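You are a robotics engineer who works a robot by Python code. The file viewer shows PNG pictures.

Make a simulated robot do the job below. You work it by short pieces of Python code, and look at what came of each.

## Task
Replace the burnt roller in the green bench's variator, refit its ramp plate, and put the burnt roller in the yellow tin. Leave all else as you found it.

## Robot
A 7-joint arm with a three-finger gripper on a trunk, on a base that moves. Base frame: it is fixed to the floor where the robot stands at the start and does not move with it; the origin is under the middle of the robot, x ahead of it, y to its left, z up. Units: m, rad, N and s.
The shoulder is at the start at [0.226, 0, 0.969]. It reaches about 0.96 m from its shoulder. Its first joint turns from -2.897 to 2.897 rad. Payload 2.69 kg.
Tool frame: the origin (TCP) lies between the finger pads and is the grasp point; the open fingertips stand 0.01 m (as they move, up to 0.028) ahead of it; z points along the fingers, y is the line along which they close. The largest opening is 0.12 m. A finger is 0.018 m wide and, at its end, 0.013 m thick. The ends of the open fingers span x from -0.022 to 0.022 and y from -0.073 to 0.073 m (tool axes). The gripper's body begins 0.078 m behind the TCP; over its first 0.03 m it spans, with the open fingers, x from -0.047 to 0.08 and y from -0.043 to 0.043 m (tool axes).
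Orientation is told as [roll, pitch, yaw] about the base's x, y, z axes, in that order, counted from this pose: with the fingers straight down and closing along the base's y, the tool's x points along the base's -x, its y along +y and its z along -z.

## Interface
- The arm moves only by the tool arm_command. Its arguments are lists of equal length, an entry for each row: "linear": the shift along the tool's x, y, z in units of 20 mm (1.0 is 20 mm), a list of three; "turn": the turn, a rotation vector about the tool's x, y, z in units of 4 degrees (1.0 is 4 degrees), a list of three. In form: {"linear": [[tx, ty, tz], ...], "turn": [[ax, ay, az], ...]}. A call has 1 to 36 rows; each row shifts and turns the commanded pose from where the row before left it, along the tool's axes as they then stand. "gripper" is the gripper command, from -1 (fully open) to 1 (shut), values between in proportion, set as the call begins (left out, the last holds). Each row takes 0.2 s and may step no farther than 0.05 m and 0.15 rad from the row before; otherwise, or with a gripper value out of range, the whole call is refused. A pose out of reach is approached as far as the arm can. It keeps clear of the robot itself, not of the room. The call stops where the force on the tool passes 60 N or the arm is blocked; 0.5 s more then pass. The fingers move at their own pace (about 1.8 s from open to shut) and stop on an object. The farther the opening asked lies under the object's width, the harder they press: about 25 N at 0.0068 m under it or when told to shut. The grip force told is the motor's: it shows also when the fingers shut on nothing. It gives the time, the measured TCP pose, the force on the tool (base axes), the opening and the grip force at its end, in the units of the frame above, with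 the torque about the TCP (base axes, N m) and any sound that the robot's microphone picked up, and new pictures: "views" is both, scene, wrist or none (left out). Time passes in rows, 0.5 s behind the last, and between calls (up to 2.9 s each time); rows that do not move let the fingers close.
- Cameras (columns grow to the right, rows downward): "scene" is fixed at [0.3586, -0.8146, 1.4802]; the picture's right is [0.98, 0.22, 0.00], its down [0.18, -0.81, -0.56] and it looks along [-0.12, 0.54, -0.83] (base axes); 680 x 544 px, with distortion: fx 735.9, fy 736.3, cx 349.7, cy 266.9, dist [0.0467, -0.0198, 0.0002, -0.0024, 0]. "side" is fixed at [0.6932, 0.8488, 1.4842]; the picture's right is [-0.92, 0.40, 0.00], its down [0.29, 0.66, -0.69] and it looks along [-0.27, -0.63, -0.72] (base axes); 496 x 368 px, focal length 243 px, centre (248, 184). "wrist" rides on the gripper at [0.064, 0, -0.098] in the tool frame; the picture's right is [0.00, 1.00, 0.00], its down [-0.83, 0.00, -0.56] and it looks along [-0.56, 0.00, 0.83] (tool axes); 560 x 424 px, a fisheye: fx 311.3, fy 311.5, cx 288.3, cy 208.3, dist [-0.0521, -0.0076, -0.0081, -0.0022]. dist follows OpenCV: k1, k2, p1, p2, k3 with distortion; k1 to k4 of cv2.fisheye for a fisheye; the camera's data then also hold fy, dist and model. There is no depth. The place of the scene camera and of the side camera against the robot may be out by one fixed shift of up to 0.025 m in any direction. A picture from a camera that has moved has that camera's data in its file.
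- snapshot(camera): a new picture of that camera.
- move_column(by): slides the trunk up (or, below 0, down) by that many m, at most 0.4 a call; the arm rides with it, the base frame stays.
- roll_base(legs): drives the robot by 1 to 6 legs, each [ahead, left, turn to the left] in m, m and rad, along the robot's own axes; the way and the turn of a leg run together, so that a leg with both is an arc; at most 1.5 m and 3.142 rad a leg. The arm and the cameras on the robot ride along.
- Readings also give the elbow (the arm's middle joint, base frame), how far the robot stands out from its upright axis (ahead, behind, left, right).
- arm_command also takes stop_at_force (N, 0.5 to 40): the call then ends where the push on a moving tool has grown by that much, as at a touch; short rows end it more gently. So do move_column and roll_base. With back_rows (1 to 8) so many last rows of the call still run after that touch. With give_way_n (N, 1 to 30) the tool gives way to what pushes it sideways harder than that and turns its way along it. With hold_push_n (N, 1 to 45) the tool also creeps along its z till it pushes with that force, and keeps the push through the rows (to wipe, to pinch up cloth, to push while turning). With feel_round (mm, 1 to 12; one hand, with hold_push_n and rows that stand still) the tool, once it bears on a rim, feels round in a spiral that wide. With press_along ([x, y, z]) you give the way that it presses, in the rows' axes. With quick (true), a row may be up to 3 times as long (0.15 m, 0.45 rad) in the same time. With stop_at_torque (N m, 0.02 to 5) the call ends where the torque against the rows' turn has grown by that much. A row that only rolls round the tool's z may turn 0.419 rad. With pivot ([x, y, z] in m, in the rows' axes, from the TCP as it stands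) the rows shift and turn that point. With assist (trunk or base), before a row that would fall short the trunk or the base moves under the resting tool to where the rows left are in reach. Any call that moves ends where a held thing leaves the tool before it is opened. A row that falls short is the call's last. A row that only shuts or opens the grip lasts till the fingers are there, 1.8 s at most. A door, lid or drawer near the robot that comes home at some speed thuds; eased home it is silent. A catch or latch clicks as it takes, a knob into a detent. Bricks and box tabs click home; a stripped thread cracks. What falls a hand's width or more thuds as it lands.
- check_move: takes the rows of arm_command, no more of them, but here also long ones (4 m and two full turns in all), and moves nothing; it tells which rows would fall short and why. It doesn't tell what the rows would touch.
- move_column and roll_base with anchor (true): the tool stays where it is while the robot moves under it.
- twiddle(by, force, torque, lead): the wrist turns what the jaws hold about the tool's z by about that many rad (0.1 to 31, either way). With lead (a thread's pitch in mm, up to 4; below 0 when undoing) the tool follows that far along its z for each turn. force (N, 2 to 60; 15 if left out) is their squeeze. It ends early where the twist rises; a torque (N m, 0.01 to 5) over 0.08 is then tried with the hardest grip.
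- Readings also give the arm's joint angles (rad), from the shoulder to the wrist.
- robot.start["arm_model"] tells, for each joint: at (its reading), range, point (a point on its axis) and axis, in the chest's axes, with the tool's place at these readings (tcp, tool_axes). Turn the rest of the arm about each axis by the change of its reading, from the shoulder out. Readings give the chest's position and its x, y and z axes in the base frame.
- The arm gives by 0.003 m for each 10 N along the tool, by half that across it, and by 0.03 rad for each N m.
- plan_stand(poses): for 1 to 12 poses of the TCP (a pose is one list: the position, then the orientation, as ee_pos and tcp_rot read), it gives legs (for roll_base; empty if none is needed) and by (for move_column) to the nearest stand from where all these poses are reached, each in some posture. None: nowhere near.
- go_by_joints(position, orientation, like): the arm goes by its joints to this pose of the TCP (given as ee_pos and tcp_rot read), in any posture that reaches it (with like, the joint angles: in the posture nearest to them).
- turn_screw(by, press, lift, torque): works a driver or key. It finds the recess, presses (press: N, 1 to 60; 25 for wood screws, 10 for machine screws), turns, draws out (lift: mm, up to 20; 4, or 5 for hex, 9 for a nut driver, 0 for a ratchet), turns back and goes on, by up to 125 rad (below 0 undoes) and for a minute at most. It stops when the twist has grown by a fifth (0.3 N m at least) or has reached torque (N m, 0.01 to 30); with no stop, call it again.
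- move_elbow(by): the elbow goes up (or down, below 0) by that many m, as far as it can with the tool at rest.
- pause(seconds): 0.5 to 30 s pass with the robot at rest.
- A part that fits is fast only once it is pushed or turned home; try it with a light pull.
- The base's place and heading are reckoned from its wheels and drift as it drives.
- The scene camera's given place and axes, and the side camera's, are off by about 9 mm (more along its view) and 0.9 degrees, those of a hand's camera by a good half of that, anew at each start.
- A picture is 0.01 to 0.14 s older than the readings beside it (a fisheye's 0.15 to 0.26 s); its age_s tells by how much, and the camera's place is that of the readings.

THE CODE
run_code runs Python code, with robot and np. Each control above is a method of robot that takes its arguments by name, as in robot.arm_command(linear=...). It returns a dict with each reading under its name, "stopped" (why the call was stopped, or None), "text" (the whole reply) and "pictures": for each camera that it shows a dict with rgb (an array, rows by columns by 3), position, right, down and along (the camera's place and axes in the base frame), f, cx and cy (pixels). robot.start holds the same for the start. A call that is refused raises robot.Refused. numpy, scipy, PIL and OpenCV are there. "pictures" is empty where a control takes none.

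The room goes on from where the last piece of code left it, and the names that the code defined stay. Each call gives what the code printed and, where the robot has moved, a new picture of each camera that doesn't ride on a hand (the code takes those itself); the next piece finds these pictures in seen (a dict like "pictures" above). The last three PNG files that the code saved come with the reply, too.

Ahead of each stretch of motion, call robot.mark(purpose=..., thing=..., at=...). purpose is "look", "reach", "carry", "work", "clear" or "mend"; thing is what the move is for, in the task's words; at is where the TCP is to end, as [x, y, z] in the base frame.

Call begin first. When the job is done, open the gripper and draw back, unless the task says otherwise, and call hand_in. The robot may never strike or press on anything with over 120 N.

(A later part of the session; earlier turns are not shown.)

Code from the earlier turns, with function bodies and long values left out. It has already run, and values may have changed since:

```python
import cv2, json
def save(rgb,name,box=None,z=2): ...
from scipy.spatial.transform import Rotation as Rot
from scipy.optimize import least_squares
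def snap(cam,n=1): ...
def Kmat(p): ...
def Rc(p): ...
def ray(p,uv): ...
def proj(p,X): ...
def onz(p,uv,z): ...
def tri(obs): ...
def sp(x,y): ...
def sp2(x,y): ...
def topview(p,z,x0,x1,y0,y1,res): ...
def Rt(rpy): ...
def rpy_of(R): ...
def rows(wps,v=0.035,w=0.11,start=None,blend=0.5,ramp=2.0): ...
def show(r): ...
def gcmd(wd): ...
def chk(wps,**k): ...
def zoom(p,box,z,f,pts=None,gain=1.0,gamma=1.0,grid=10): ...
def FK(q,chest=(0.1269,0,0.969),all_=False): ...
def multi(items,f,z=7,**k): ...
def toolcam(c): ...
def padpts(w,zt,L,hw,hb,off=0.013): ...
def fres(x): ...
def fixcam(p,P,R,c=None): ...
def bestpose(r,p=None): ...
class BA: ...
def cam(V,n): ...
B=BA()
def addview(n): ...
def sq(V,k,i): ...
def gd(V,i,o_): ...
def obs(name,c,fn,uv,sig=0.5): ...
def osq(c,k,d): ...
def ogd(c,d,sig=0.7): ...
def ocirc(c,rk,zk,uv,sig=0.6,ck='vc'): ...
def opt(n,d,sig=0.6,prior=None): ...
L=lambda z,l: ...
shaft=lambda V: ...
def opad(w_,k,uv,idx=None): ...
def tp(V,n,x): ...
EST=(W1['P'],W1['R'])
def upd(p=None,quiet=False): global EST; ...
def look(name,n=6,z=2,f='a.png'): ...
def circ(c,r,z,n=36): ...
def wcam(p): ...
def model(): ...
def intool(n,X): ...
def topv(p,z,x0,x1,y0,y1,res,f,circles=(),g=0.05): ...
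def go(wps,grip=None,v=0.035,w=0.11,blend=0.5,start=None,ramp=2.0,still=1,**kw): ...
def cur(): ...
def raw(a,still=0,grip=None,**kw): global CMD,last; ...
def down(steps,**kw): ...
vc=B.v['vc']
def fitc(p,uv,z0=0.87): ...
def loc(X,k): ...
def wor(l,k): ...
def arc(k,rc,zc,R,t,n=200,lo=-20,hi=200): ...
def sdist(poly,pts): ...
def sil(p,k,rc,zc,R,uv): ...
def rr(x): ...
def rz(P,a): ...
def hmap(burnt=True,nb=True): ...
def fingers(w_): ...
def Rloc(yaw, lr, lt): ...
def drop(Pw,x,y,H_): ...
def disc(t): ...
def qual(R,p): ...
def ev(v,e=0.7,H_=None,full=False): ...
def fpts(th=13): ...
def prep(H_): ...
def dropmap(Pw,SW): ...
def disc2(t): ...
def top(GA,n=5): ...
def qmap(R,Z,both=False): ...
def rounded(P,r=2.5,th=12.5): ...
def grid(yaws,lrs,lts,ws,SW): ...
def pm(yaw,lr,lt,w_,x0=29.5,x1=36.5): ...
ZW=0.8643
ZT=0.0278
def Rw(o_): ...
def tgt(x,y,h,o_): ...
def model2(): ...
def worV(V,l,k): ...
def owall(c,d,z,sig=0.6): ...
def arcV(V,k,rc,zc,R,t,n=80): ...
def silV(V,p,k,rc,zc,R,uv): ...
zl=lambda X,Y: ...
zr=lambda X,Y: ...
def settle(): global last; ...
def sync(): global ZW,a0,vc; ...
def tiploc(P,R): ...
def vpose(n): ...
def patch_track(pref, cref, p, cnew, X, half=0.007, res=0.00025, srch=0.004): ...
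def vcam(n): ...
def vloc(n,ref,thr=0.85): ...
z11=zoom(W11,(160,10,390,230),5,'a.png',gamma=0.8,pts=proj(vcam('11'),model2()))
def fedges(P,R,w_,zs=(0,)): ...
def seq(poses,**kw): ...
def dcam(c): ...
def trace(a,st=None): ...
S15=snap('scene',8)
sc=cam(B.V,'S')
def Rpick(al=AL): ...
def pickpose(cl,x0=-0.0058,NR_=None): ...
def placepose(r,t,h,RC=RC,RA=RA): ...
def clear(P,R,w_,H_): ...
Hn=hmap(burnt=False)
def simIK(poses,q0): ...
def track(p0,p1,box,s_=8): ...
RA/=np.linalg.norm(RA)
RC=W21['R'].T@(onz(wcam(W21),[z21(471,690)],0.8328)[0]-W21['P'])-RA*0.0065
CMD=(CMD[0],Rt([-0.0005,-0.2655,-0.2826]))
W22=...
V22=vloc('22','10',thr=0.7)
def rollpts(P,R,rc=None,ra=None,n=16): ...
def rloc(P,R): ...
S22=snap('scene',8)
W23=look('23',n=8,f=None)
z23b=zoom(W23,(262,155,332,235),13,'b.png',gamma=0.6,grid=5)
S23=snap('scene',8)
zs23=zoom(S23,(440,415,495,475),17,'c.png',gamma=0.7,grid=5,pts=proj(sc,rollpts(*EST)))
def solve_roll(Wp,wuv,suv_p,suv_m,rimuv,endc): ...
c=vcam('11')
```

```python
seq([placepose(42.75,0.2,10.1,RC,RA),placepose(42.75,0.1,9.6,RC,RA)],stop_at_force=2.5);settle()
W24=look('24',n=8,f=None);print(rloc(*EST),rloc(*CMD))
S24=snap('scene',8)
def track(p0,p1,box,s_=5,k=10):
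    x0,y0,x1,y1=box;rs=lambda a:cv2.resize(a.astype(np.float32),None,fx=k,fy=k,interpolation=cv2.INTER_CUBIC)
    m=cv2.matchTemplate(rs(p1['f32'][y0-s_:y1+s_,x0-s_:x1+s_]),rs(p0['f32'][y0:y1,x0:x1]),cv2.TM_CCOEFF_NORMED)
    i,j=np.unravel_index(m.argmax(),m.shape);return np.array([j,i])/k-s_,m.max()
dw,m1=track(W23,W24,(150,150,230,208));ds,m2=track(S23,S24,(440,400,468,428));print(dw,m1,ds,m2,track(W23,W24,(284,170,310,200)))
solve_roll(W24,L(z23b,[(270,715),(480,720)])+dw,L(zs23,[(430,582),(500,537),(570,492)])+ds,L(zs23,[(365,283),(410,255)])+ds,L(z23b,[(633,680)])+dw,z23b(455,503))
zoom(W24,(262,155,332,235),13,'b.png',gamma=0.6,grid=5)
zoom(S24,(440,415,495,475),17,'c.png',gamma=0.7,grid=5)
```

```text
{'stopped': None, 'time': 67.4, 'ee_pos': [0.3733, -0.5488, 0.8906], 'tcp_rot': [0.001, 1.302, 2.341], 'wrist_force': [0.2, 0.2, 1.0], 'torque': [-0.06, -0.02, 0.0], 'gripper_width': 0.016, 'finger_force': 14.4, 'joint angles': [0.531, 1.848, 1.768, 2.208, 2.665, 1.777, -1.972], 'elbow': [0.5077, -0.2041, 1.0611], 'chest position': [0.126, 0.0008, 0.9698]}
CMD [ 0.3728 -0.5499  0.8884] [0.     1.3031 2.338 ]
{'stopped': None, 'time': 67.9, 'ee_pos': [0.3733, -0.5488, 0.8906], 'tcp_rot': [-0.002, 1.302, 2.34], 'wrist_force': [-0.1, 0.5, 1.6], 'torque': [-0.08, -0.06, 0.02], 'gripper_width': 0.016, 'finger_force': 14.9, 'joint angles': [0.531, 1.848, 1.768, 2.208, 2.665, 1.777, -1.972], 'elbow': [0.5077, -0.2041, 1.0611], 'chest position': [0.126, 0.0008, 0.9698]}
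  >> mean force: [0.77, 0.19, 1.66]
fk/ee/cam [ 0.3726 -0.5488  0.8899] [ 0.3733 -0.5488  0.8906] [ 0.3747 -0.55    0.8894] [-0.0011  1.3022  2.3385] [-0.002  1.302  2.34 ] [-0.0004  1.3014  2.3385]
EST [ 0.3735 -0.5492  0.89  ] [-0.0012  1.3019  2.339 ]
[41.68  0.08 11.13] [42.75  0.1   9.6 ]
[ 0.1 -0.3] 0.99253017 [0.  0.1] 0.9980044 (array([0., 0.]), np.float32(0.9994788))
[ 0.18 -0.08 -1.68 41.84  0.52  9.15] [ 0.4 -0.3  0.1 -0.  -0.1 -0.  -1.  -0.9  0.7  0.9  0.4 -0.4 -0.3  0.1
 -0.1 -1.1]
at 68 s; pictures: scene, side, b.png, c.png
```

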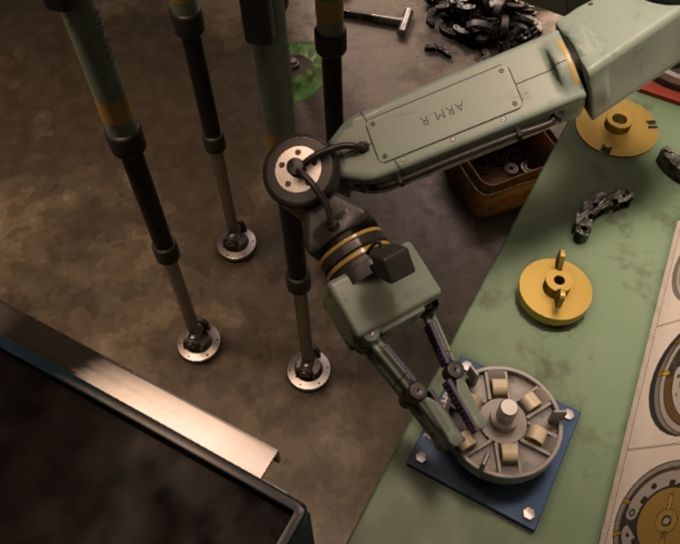

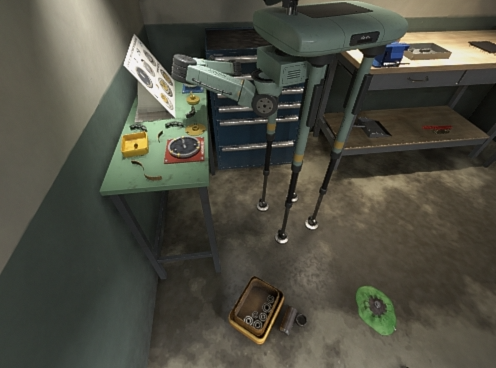

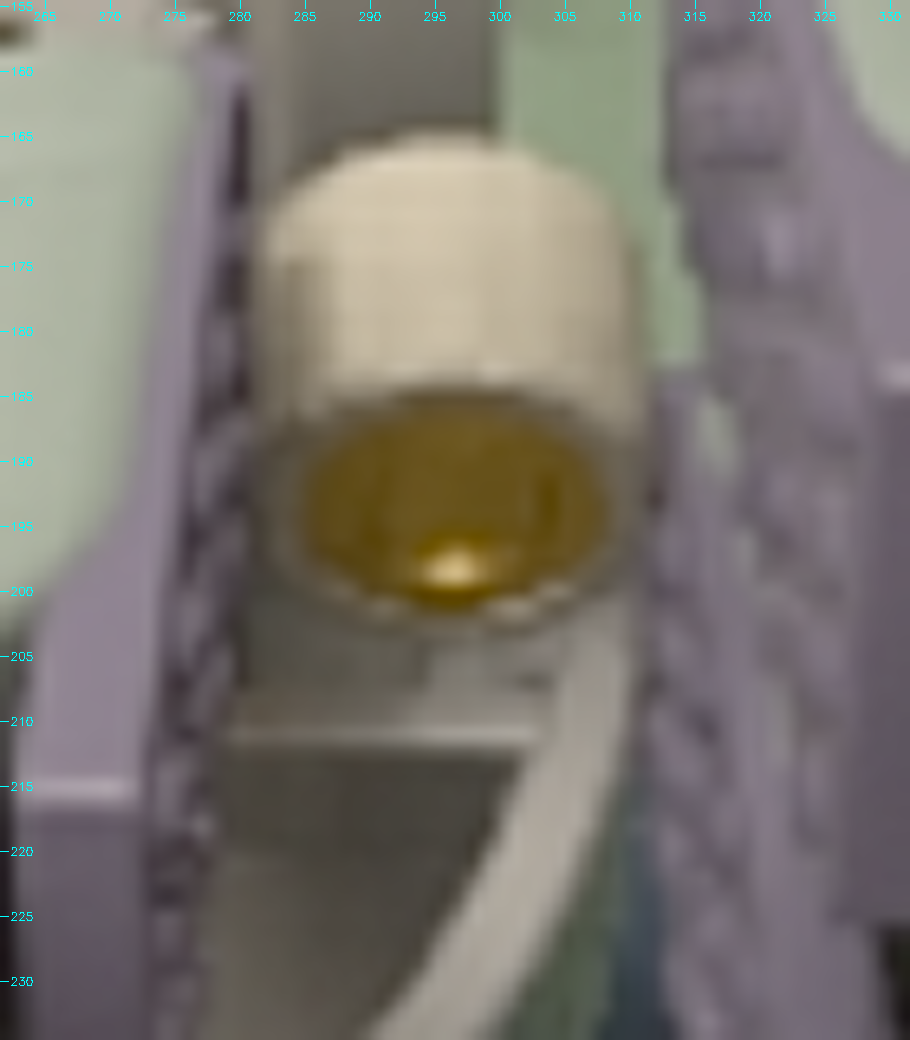

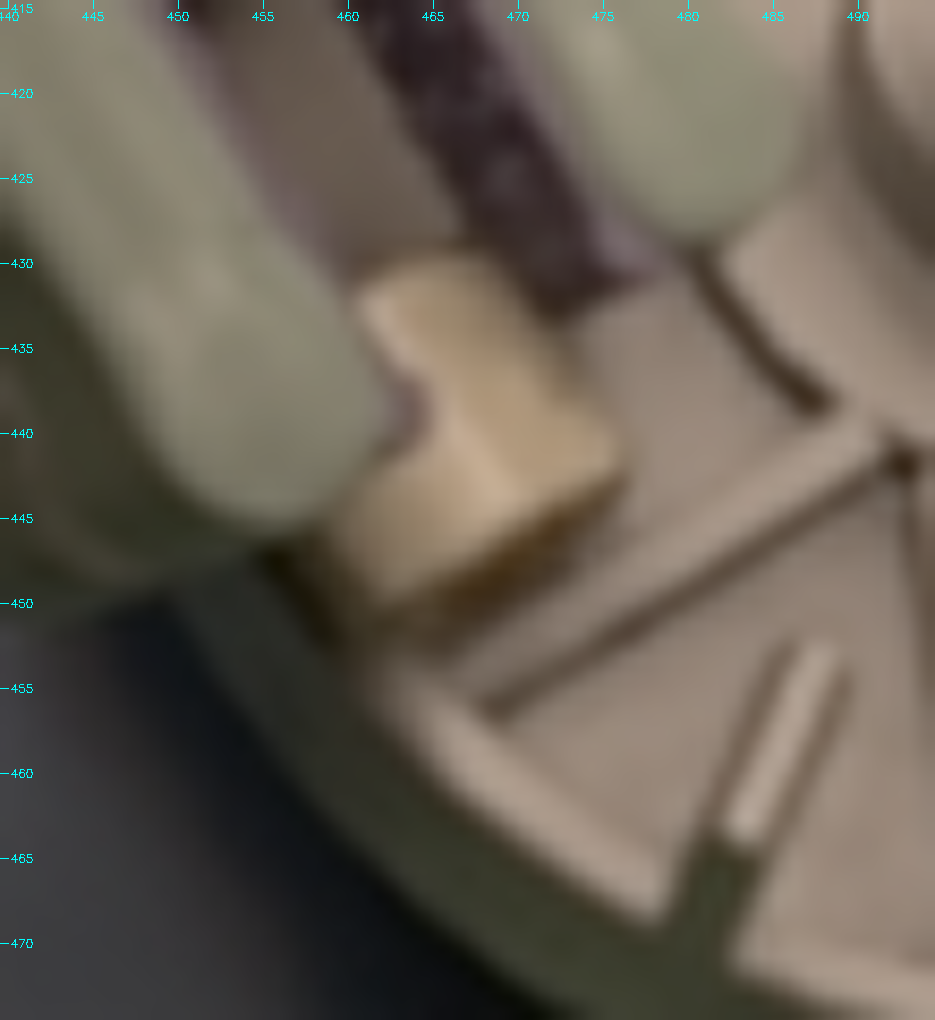

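```python
seq([placepose(42.75,-0.4,10.0,RC,RA)]);settle()
W25=look('25',n=8,f=None);print(rloc(*EST),rloc(*CMD))
S25=snap('scene',8)
dw,m1=track(W23,W25,(150,150,230,208));ds,m2=track(S23,S25,(440,400,468,428));print(dw,m1,ds,m2,track(W23,W25,(284,170,310,200)))
solve_roll(W25,L(z23b,[(270,715),(480,720)])+dw,L(zs23,[(430,582),(500,537),(570,492)])+ds,L(zs23,[(365,283),(410,255)])+ds,L(z23b,[(633,680)])+dw,z23b(455,503))
zoom(S25,(440,415,495,475),17,'c.png',gamma=0.7,grid=5)
```

```text
{'stopped': None, 'time': 68.3, 'ee_pos': [0.3729, -0.5483, 0.8908], 'tcp_rot': [-0.001, 1.302, 2.338], 'wrist_force': [0.4, -0.7, -0.4], 'torque': [-0.06, 0.02, -0.01], 'gripper_width': 0.016, 'finger_force': 14.8, 'joint angles': [0.527, 1.848, 1.768, 2.211, 2.665, 1.777, -1.972], 'elbow': [0.509, -0.2049, 1.0598], 'chest position': [0.126, 0.0006, 0.9697]}
CMD [ 0.3725 -0.5495  0.8888] [0.     1.3031 2.338 ]
{'stopped': None, 'time': 68.8, 'ee_pos': [0.3729, -0.5483, 0.8909], 'tcp_rot': [-0.001, 1.3, 2.338], 'wrist_force': [0.2, -0.6, -0.2], 'torque': [-0.01, 0.0, -0.02], 'gripper_width': 0.016, 'finger_force': 14.6, 'joint angles': [0.529, 1.848, 1.766, 2.211, 2.663, 1.777, -1.972], 'elbow': [0.509, -0.2049, 1.0598], 'chest position': [0.126, 0.0007, 0.9698]}
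  >> mean force: [-0.02, -0.83, -0.18]
fk/ee/cam [ 0.3724 -0.548   0.8899] [ 0.3729 -0.5483  0.8909] [ 0.3738 -0.5489  0.89  ] [0.0013 1.3002 2.34  ] [-0.001  1.3    2.338] [0.0034 1.3004 2.3412]
EST [ 0.3731 -0.5484  0.8903] [0.0012 1.3002 2.3397]
[41.56 -0.84 11.4 ] [42.75 -0.4  10.  ]
[ 0.8 -1.5] 0.98667413 [ 0.  -0.2] 0.9951328 (array([0.1, 0. ]), np.float32(0.9991206))
[-0.04  0.29 -2.25 41.49  0.19  8.64] [ 0.5 -0.3  0.  -0.  -0.1 -0.  -1.  -0.9  0.6  0.9  0.5 -0.5 -0.5 -0.
  0.2 -1.5]
at 69 s; pictures: scene, side, c.png
```

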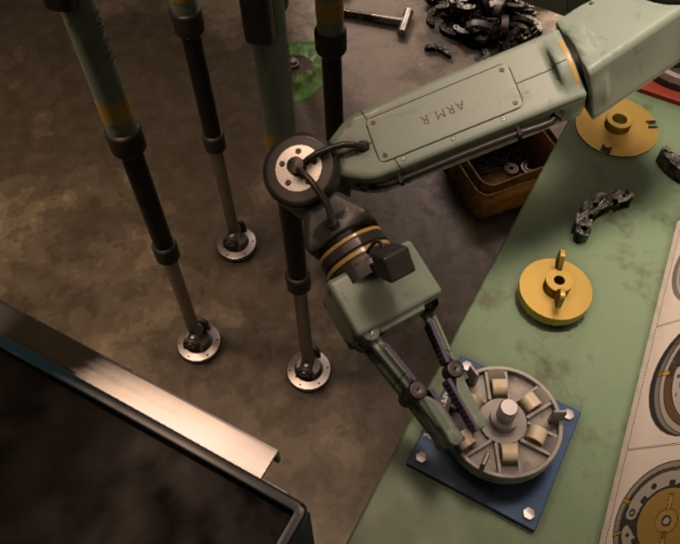

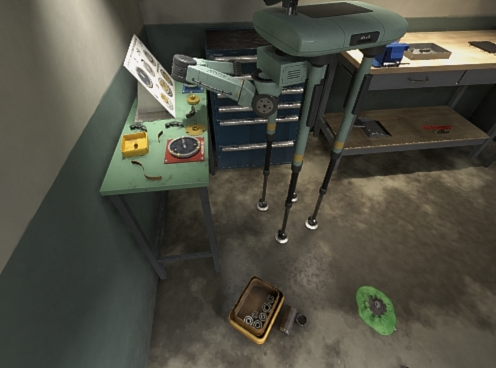

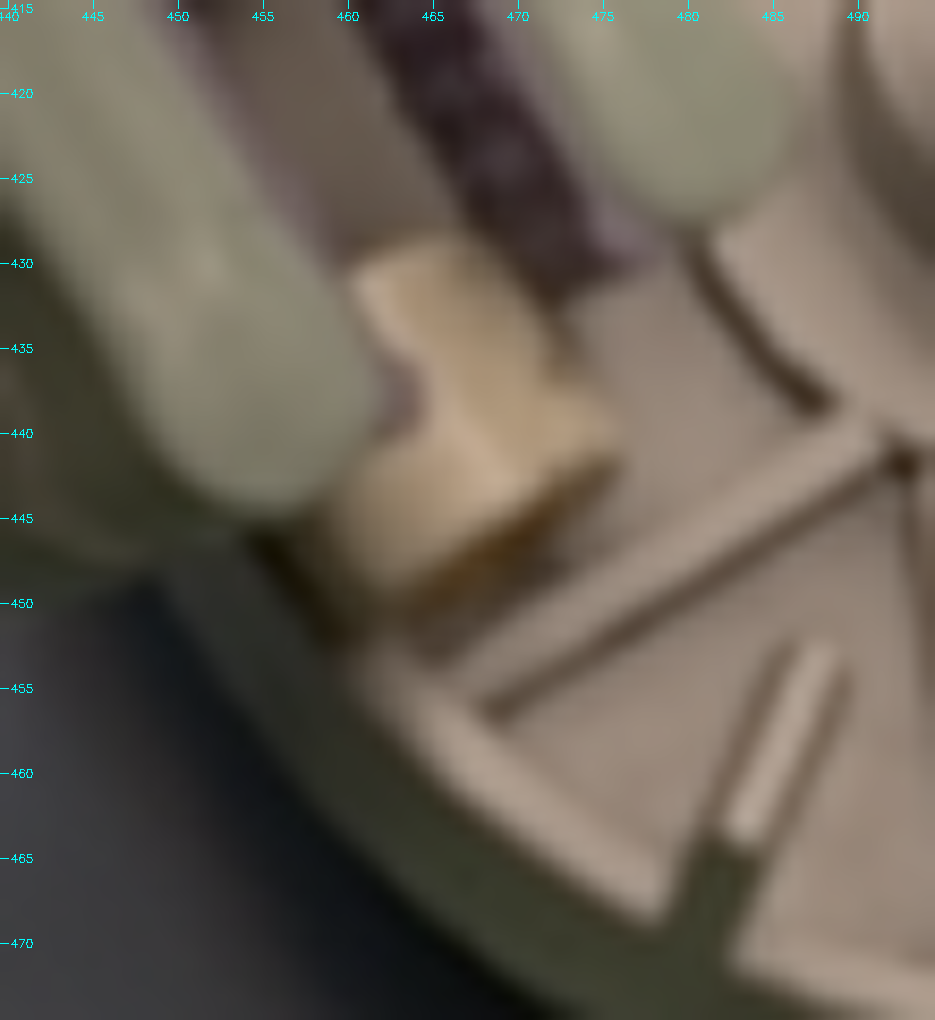

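```python
robot.mark(purpose='clear',thing='new roller',at=placepose(42.75,-12,45,RC,RA)[0].tolist())
raw(dict(linear=[],turn=[]),still=1,grip=0.027);settle()
W26=look('26',n=6,f=None);S26=snap('scene',6)
zoom(W26,(230,140,350,250),9,'b.png',gamma=0.6,grid=10)
zoom(S26,(440,410,505,475),15,'c.png',gamma=0.7,grid=5)
```

```text
{'stopped': None, 'time': 69.4, 'ee_pos': [0.373, -0.5482, 0.8908], 'tcp_rot': [-0.001, 1.3, 2.338], 'wrist_force': [0.8, 0.3, 0.3], 'torque': [-0.01, 0.0, 0.0], 'gripper_width': 0.0267, 'finger_force': 0.0, 'joint angles': [0.529, 1.848, 1.766, 2.211, 2.663, 1.777, -1.972], 'elbow': [0.509, -0.2049, 1.0598], 'chest position': [0.126, 0.0007, 0.9698]}
  >> mean force: [-0.06, -0.43, 0.26]
CMD [ 0.3725 -0.5495  0.8888] [0.     1.3031 2.338 ]
{'stopped': None, 'time': 69.9, 'ee_pos': [0.3729, -0.5483, 0.8909], 'tcp_rot': [-0.001, 1.3, 2.338], 'wrist_force': [-0.1, -0.1, 0.3], 'torque': [-0.02, -0.03, 0.01], 'gripper_width': 0.0267, 'finger_force': 0.1, 'joint angles': [0.529, 1.848, 1.766, 2.211, 2.663, 1.777, -1.972], 'elbow': [0.509, -0.2049, 1.0598], 'chest position': [0.126, 0.0007, 0.9698]}
  >> mean force: [0.14, -0.16, 0.18]
fk/ee/cam [ 0.3724 -0.548   0.8899] [ 0.3729 -0.5483  0.8909] [ 0.3738 -0.5489  0.8901] [0.0013 1.3002 2.34  ] [-0.001  1.3    2.338] [0.0034 1.3003 2.3414]
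EST [ 0.3731 -0.5484  0.8903] [0.0012 1.3002 2.3398]
at 70 s; pictures: scene, side, b.png, c.png
```

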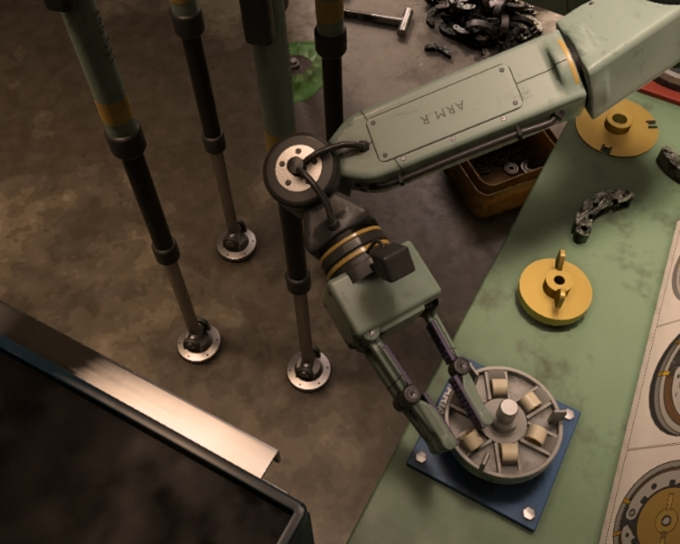

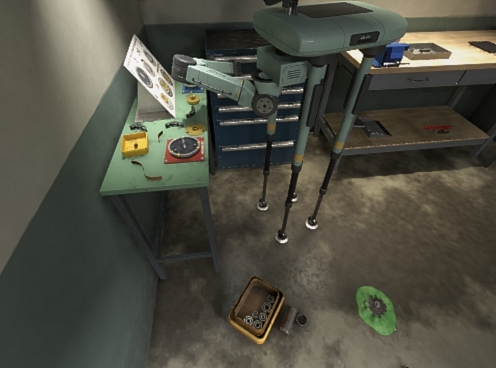

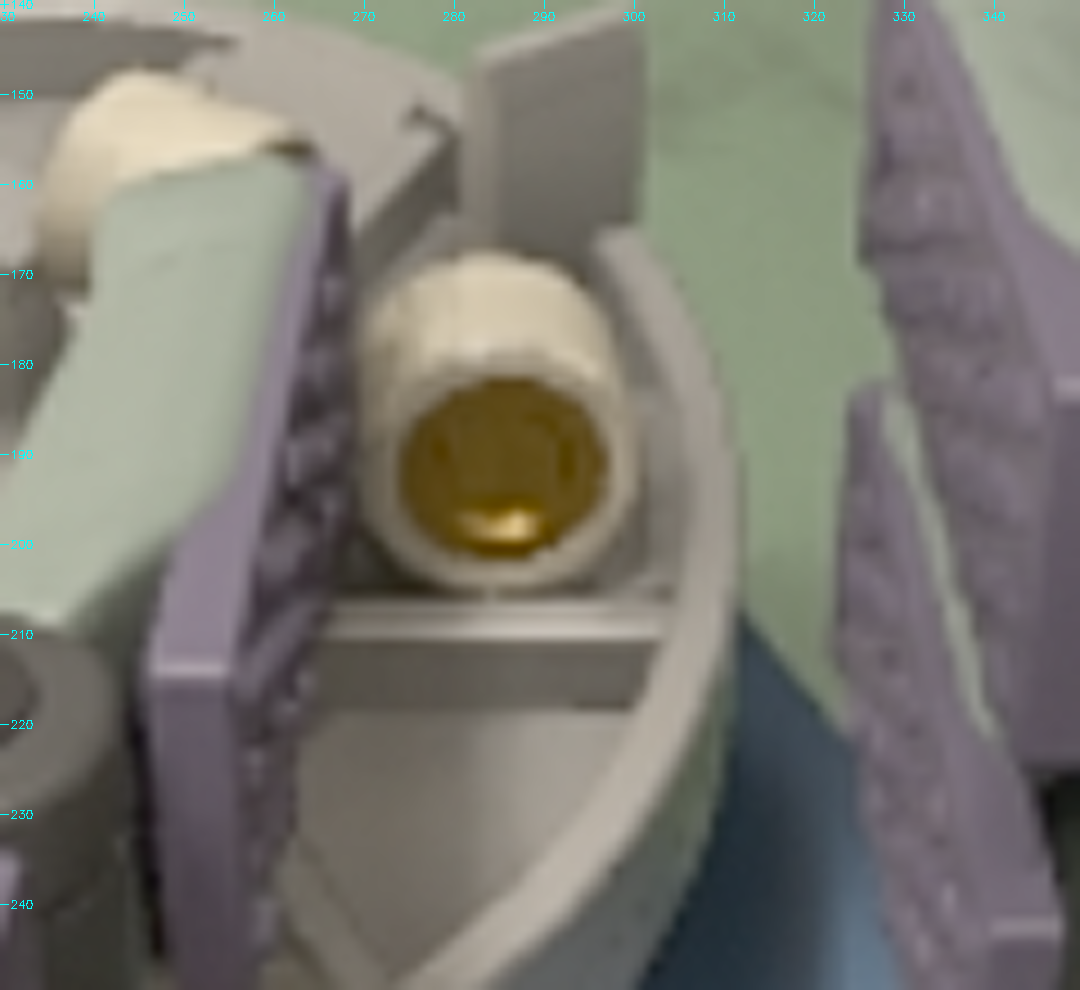

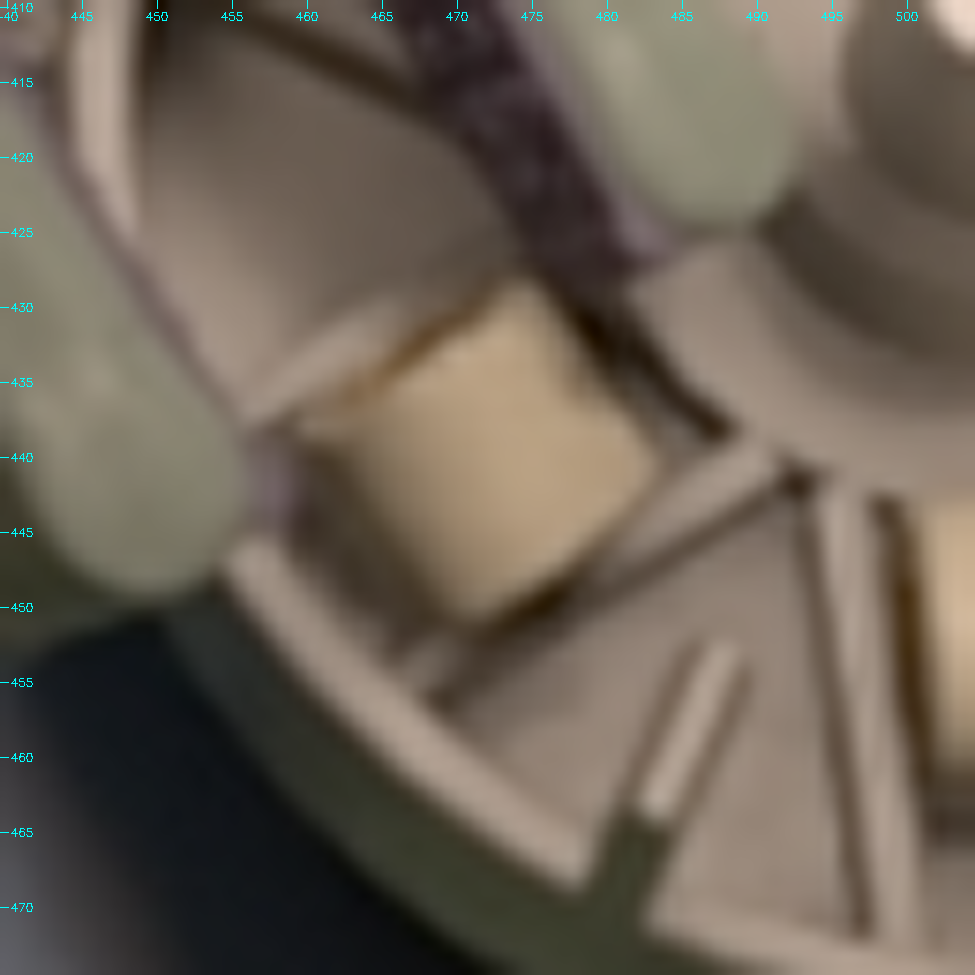

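```python
z26=zoom(W26,(260,160,315,220),17,'b.png',gamma=0.8,grid=5)
zs26=zoom(S26,(450,420,495,462),22,'c.png',gamma=0.8,grid=5)
print(track(W23,W26,(150,150,230,208)))
```

```text
(array([ 0.9, -1.6]), np.float32(0.97302336))
at 70 s; pictures: b.png, c.png
```

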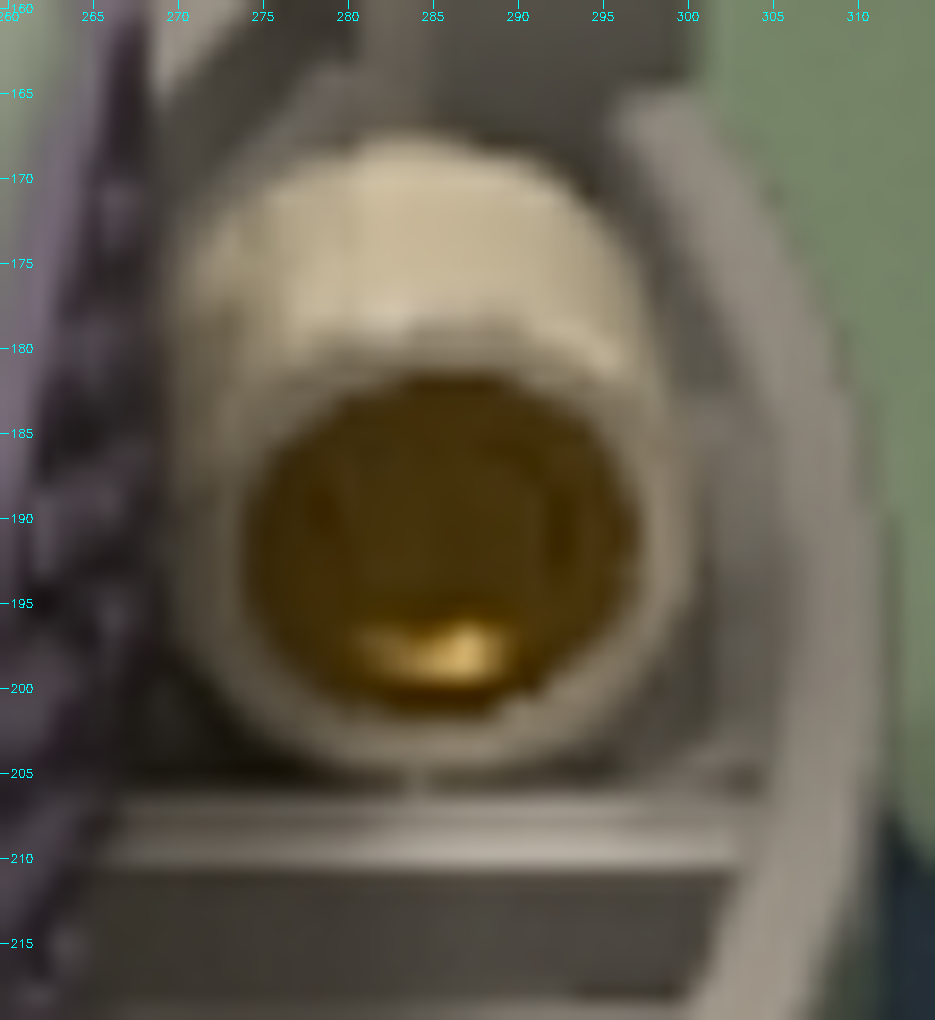

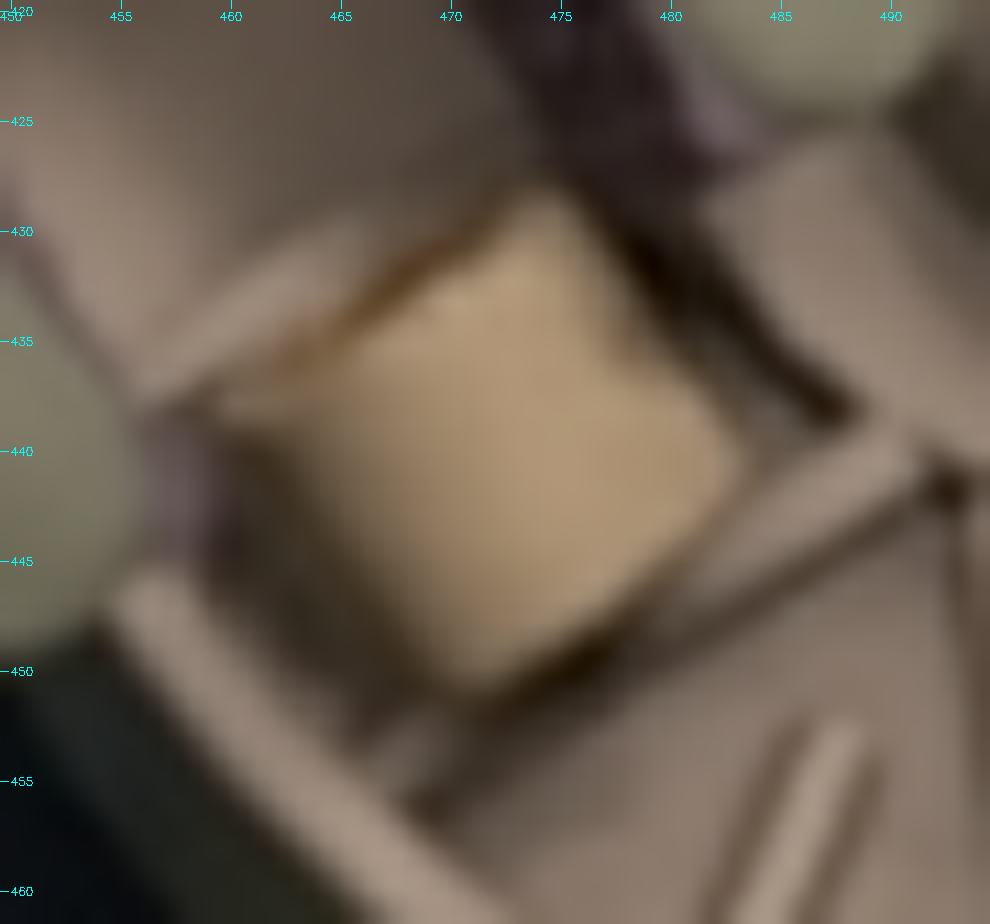

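```python
er=wor([1,0,0],3)[0]-wor([0,0,0],3)[0];et=np.array([-er[1],er[0],0]);ez=np.array([0,0,1.])
def ring(x,end,R=0.0078,lo=0,hi=360,n=181):
    r,t,h,pit,yw=x[:5];ax=(et*np.cos(yw)-er*np.sin(yw))*np.cos(pit)-ez*np.sin(pit);e1=np.cross(ax,ez);e1/=np.linalg.norm(e1);e2=np.cross(e1,ax)
    a=np.radians(np.linspace(lo,hi,n));return wor([r,t,ZW+h],3)[0]+ax*end+R*(np.outer(np.cos(a),e1)+np.outer(np.sin(a),e2))
def f(x):
    c=fixcam(W26,W26['P']+er*x[5]+et*x[6]+ez*x[7],W26['R'],B.v['wc'])
    wl=proj(c,wor(np.c_[np.linspace(.025,.05,30),np.full(30,-.0087),np.full(30,ZW)],3))
    return np.r_[sdist(wl,L(z26,[(200,833),(700,835)]))/.2,sdist(proj(c,circ(vc,0.0497,ZW+.002,400)),[z26(885,640)])/.4,
      sdist(proj(c,ring(x,-0.0065,x[8])),L(z26,[(243,555),(300,425),(460,367),(590,425),(643,540),(570,665),(440,722),(300,680)]))/.3,
      sdist(proj(c,ring(x,-0.0063)),L(z26,[(420,775),(260,725),(600,715),(698,560)]))/.4,
      sdist(proj(c,ring(x,0.0063)),L(z26,[(410,133),(260,178),(570,180),(635,265)]))/.4,
      sdist(proj(sc,ring(x,0.0063,lo=10,hi=170)),L(zs26,[(520,675),(620,600),(710,515)]))/.5,
      sdist(proj(sc,ring(x,-0.0063,lo=10,hi=170)),L(zs26,[(340,368),(420,300),(490,245)]))/.5,(x[5:8]-[0,0,-0.0018])/.001]
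o=least_squares(f,[.036,0,.006,.3,0,0,0,-.0018,.006],x_scale=.001);x=o.x;print(x*1000,np.degrees(x[3:5]),o.fun.round(1))
for e in(-1,1):
    l=(loc(ring(x,e*.0065,.008),3)-[0,0,ZW])*1000;print(e,'lowest',l[l[:,2].argmin()],'top',l[l[:,2].argmax()],'inner',l[l[:,0].argmin()])
print('finger tip',(loc(fedges(W26['P']+er*x[5]+et*x[6]+ez*x[7],W26['R'],26.7)[[0,1,12,13]],3)-[0,0,ZW])*1000)
```

```text
[ 35.4034   1.6554   6.014  309.7327 112.5264   0.0747   0.2144  -1.8878
   5.8886] [17.7464  6.4473] [-0.4  0.4 -0.1  0.5 -0.1 -0.4  0.3 -0.8  1.1 -0.2 -0.5 -0.3 -0.7  0.2
  0.2  0.4  0.2 -0.5 -0.4 -0.7 -0.3  0.4 -0.2  0.5  0.4  0.1  0.2 -0.1]
-1 lowest [36.3724 -6.9191  0.3759] top [35.8248 -2.0731 15.6146] inner [28.1445 -5.3093  8.2612]
1 lowest [34.9821  5.384  -3.5865] top [34.4345 10.23   11.6521] inner [26.7542  6.9938  4.2987]
finger tip [[28.298  -2.7038  6.7567]
 [15.298  -2.712   6.7524]
 [28.2892  2.1086 24.1015]
 [15.2892  2.1003 24.0971]]
at 70 s; pictures: none, as the robot has not moved
```

```python
FC=np.array([-0.009,-0.01335,ZT]);c0=CMD[0]+CMD[1]@FC;Rb=CMD[1].copy();VOFF=W26['P']+er*x[5]+et*x[6]+ez*x[7]-CMD[0]
def fpose(dr,dt,dh,dp):
    R=Rb@Rot.from_euler('y',-dp,degrees=True).as_matrix();return c0+(er*dr+et*dt+ez*dh)/1000-R@FC,R
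ps=[fpose(0,0.3,-0.6,1.5),fpose(0,0.5,-1.5,3.5),fpose(-0.2,0.5,-2.5,6),fpose(-0.5,0.3,-3.5,8.5),fpose(-0.7,0,-4.3,10)]
for P,R in ps: print(rpy_of(R),clear(P+VOFF,R,26.7,Hn))
robot.mark(purpose='carry',thing='new roller',at=ps[-1][0].tolist())
seq(ps,stop_at_force=3);settle()
W27=look('27',n=6,f=None);S27=snap('scene',6)
zoom(W27,(230,140,350,250),9,'b.png',gamma=0.6,grid=10)
zoom(S27,(440,410,505,475),15,'c.png',gamma=0.7,grid=5)
```

```text
[0.    1.277 2.338] (np.float64(3.3), array([ 17.2, -20.5,   8.5]))
[0.     1.2421 2.338 ] (np.float64(3.1), array([ 17.2, -20.1,   8.4]))
[0.     1.1984 2.338 ] (np.float64(3.1), array([ 17. , -19.8,   8.2]))
[0.     1.1548 2.338 ] (np.float64(2.9), array([ 16.7, -19.7,   8.1]))
[0.     1.1286 2.338 ] (np.float64(2.1), array([ 18.7, -19.8,   8.5]))
{'stopped': None, 'time': 71.3, 'ee_pos': [0.376, -0.551, 0.8906], 'tcp_rot': [0.009, 1.125, 2.346], 'wrist_force': [-0.6, 0.2, 0.1], 'torque': [-0.02, 0.0, 0.05], 'gripper_width': 0.0273, 'finger_force': 0.1, 'joint angles': [0.485, 1.843, 1.655, 2.169, 2.468, 1.695, -1.883], 'elbow': [0.5159, -0.1912, 1.0636], 'chest position': [0.126, 0.0007, 0.9699]}
CMD [ 0.3752 -0.5513  0.8885] [0.     1.1286 2.338 ]
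{'stopped': None, 'time': 71.8, 'ee_pos': [0.376, -0.551, 0.8905], 'tcp_rot': [0.01, 1.127, 2.346], 'wrist_force': [0.5, 0.6, -0.4], 'torque': [-0.01, -0.01, -0.02], 'gripper_width': 0.0269, 'finger_force': 0.1, 'joint angles': [0.485, 1.843, 1.656, 2.169, 2.47, 1.695, -1.883], 'elbow': [0.5159, -0.1912, 1.0636], 'chest position': [0.126, 0.0007, 0.9699]}
  >> mean force: [-0.37, 0.39, 0.33]
fk/ee/cam [ 0.3761 -0.5504  0.8902] [ 0.376  -0.551   0.8905] [ 0.3763 -0.5519  0.8894] [0.0072 1.1278 2.3479] [0.01  1.127 2.346] [0.0094 1.1236 2.3493]
EST [ 0.3761 -0.5511  0.89  ] [0.0089 1.1261 2.3477]
at 72 s; pictures: scene, side, b.png, c.png
```

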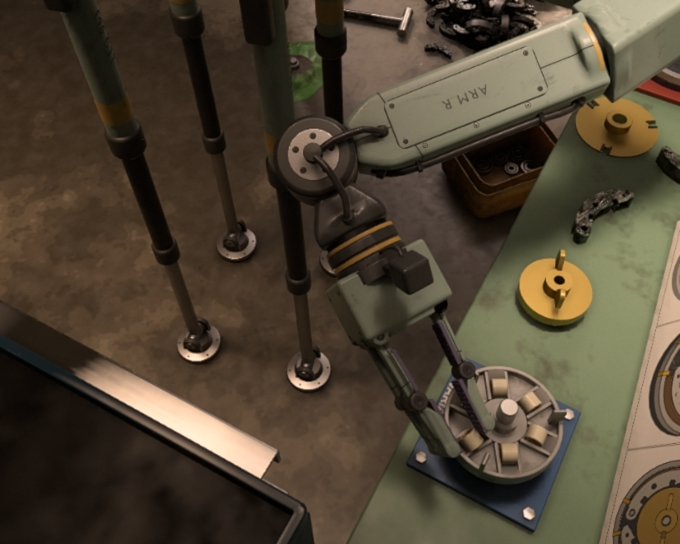

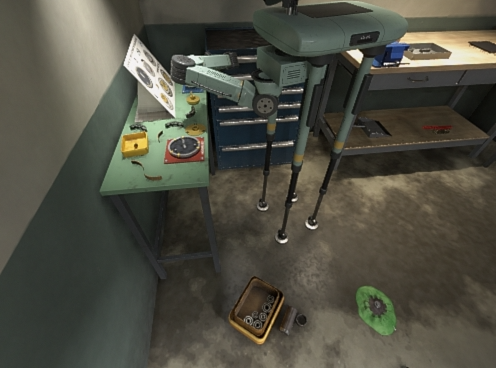

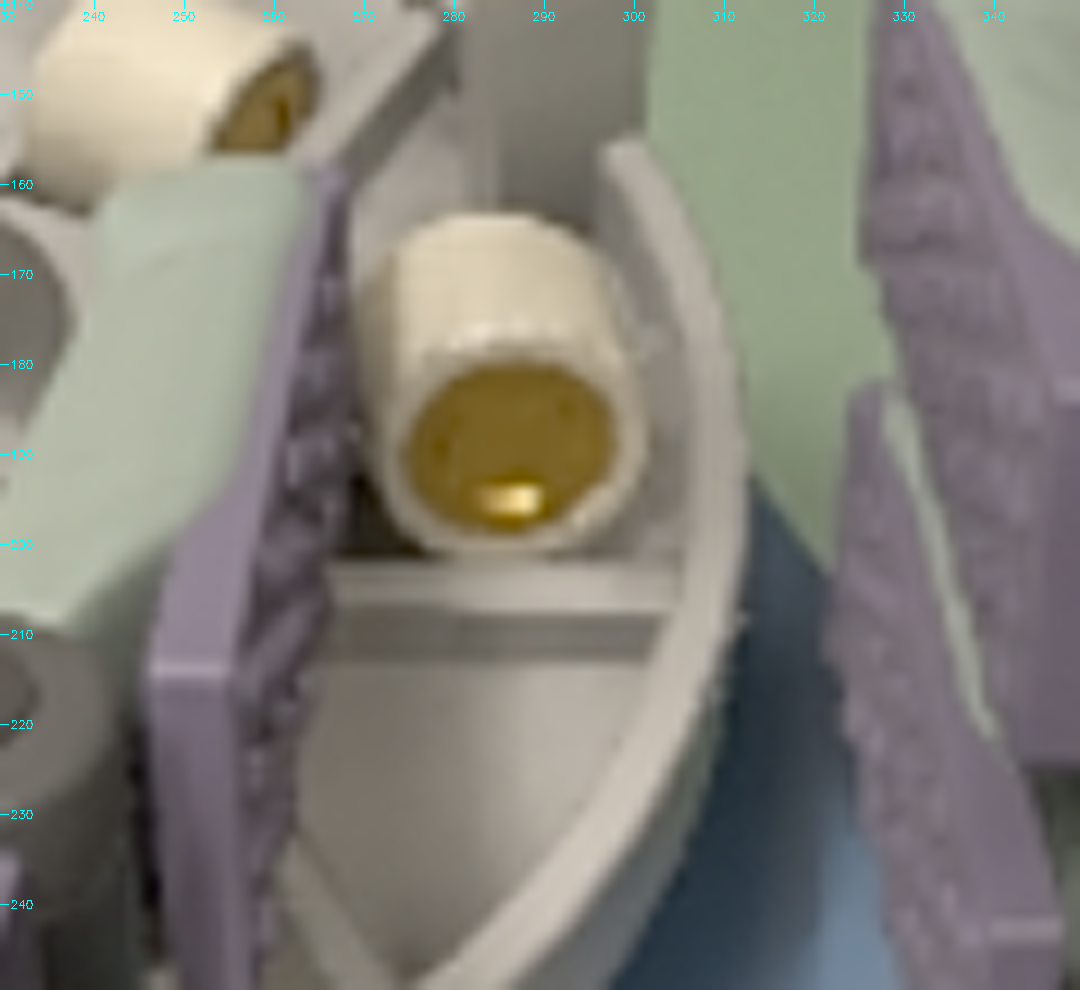

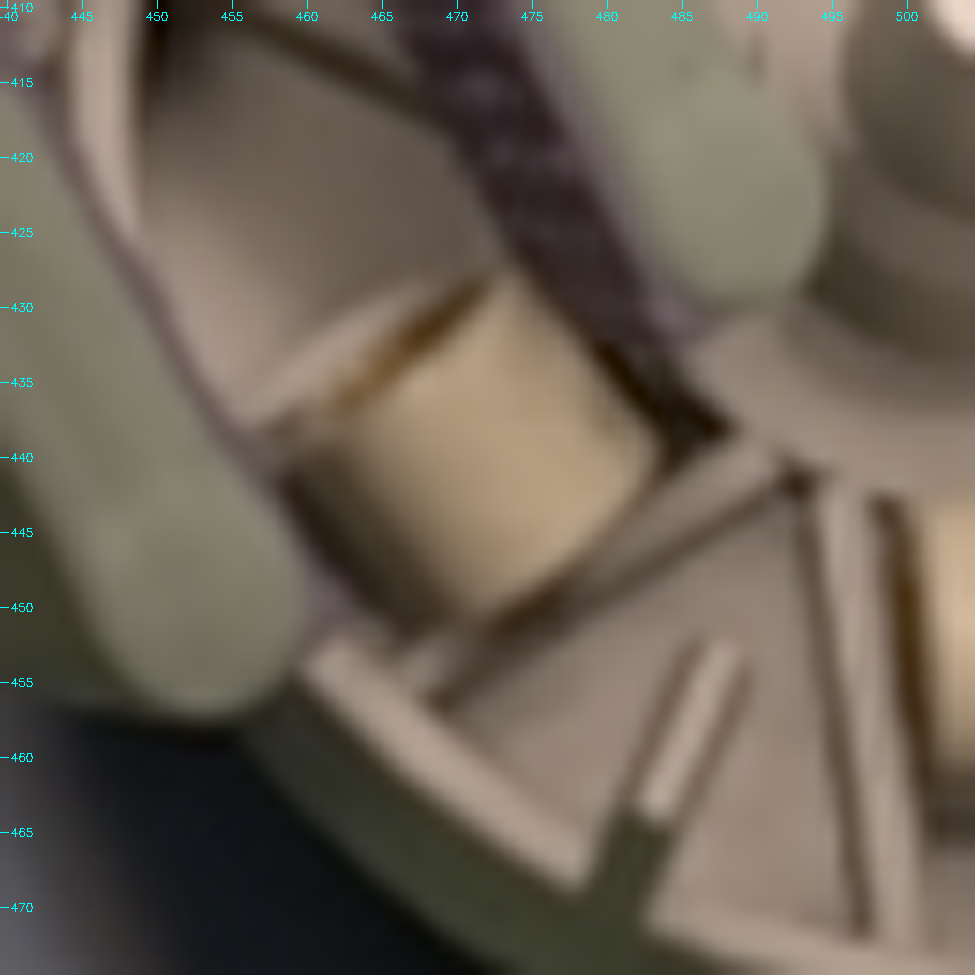

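```python
z27=zoom(W27,(260,155,315,215),17,'b.png',gamma=0.8,grid=5)
zs27=zoom(S27,(450,420,495,462),22,'c.png',gamma=0.8,grid=5)
z27a=zoom(W27,(110,90,350,310),4.8,'a.png',gamma=0.8,pts=proj(fixcam(W27,W27['P']-ez*.0018,W27['R'],B.v['wc']),np.r_[model2()]))
```

```text
at 72 s; pictures: b.png, c.png, a.png
```

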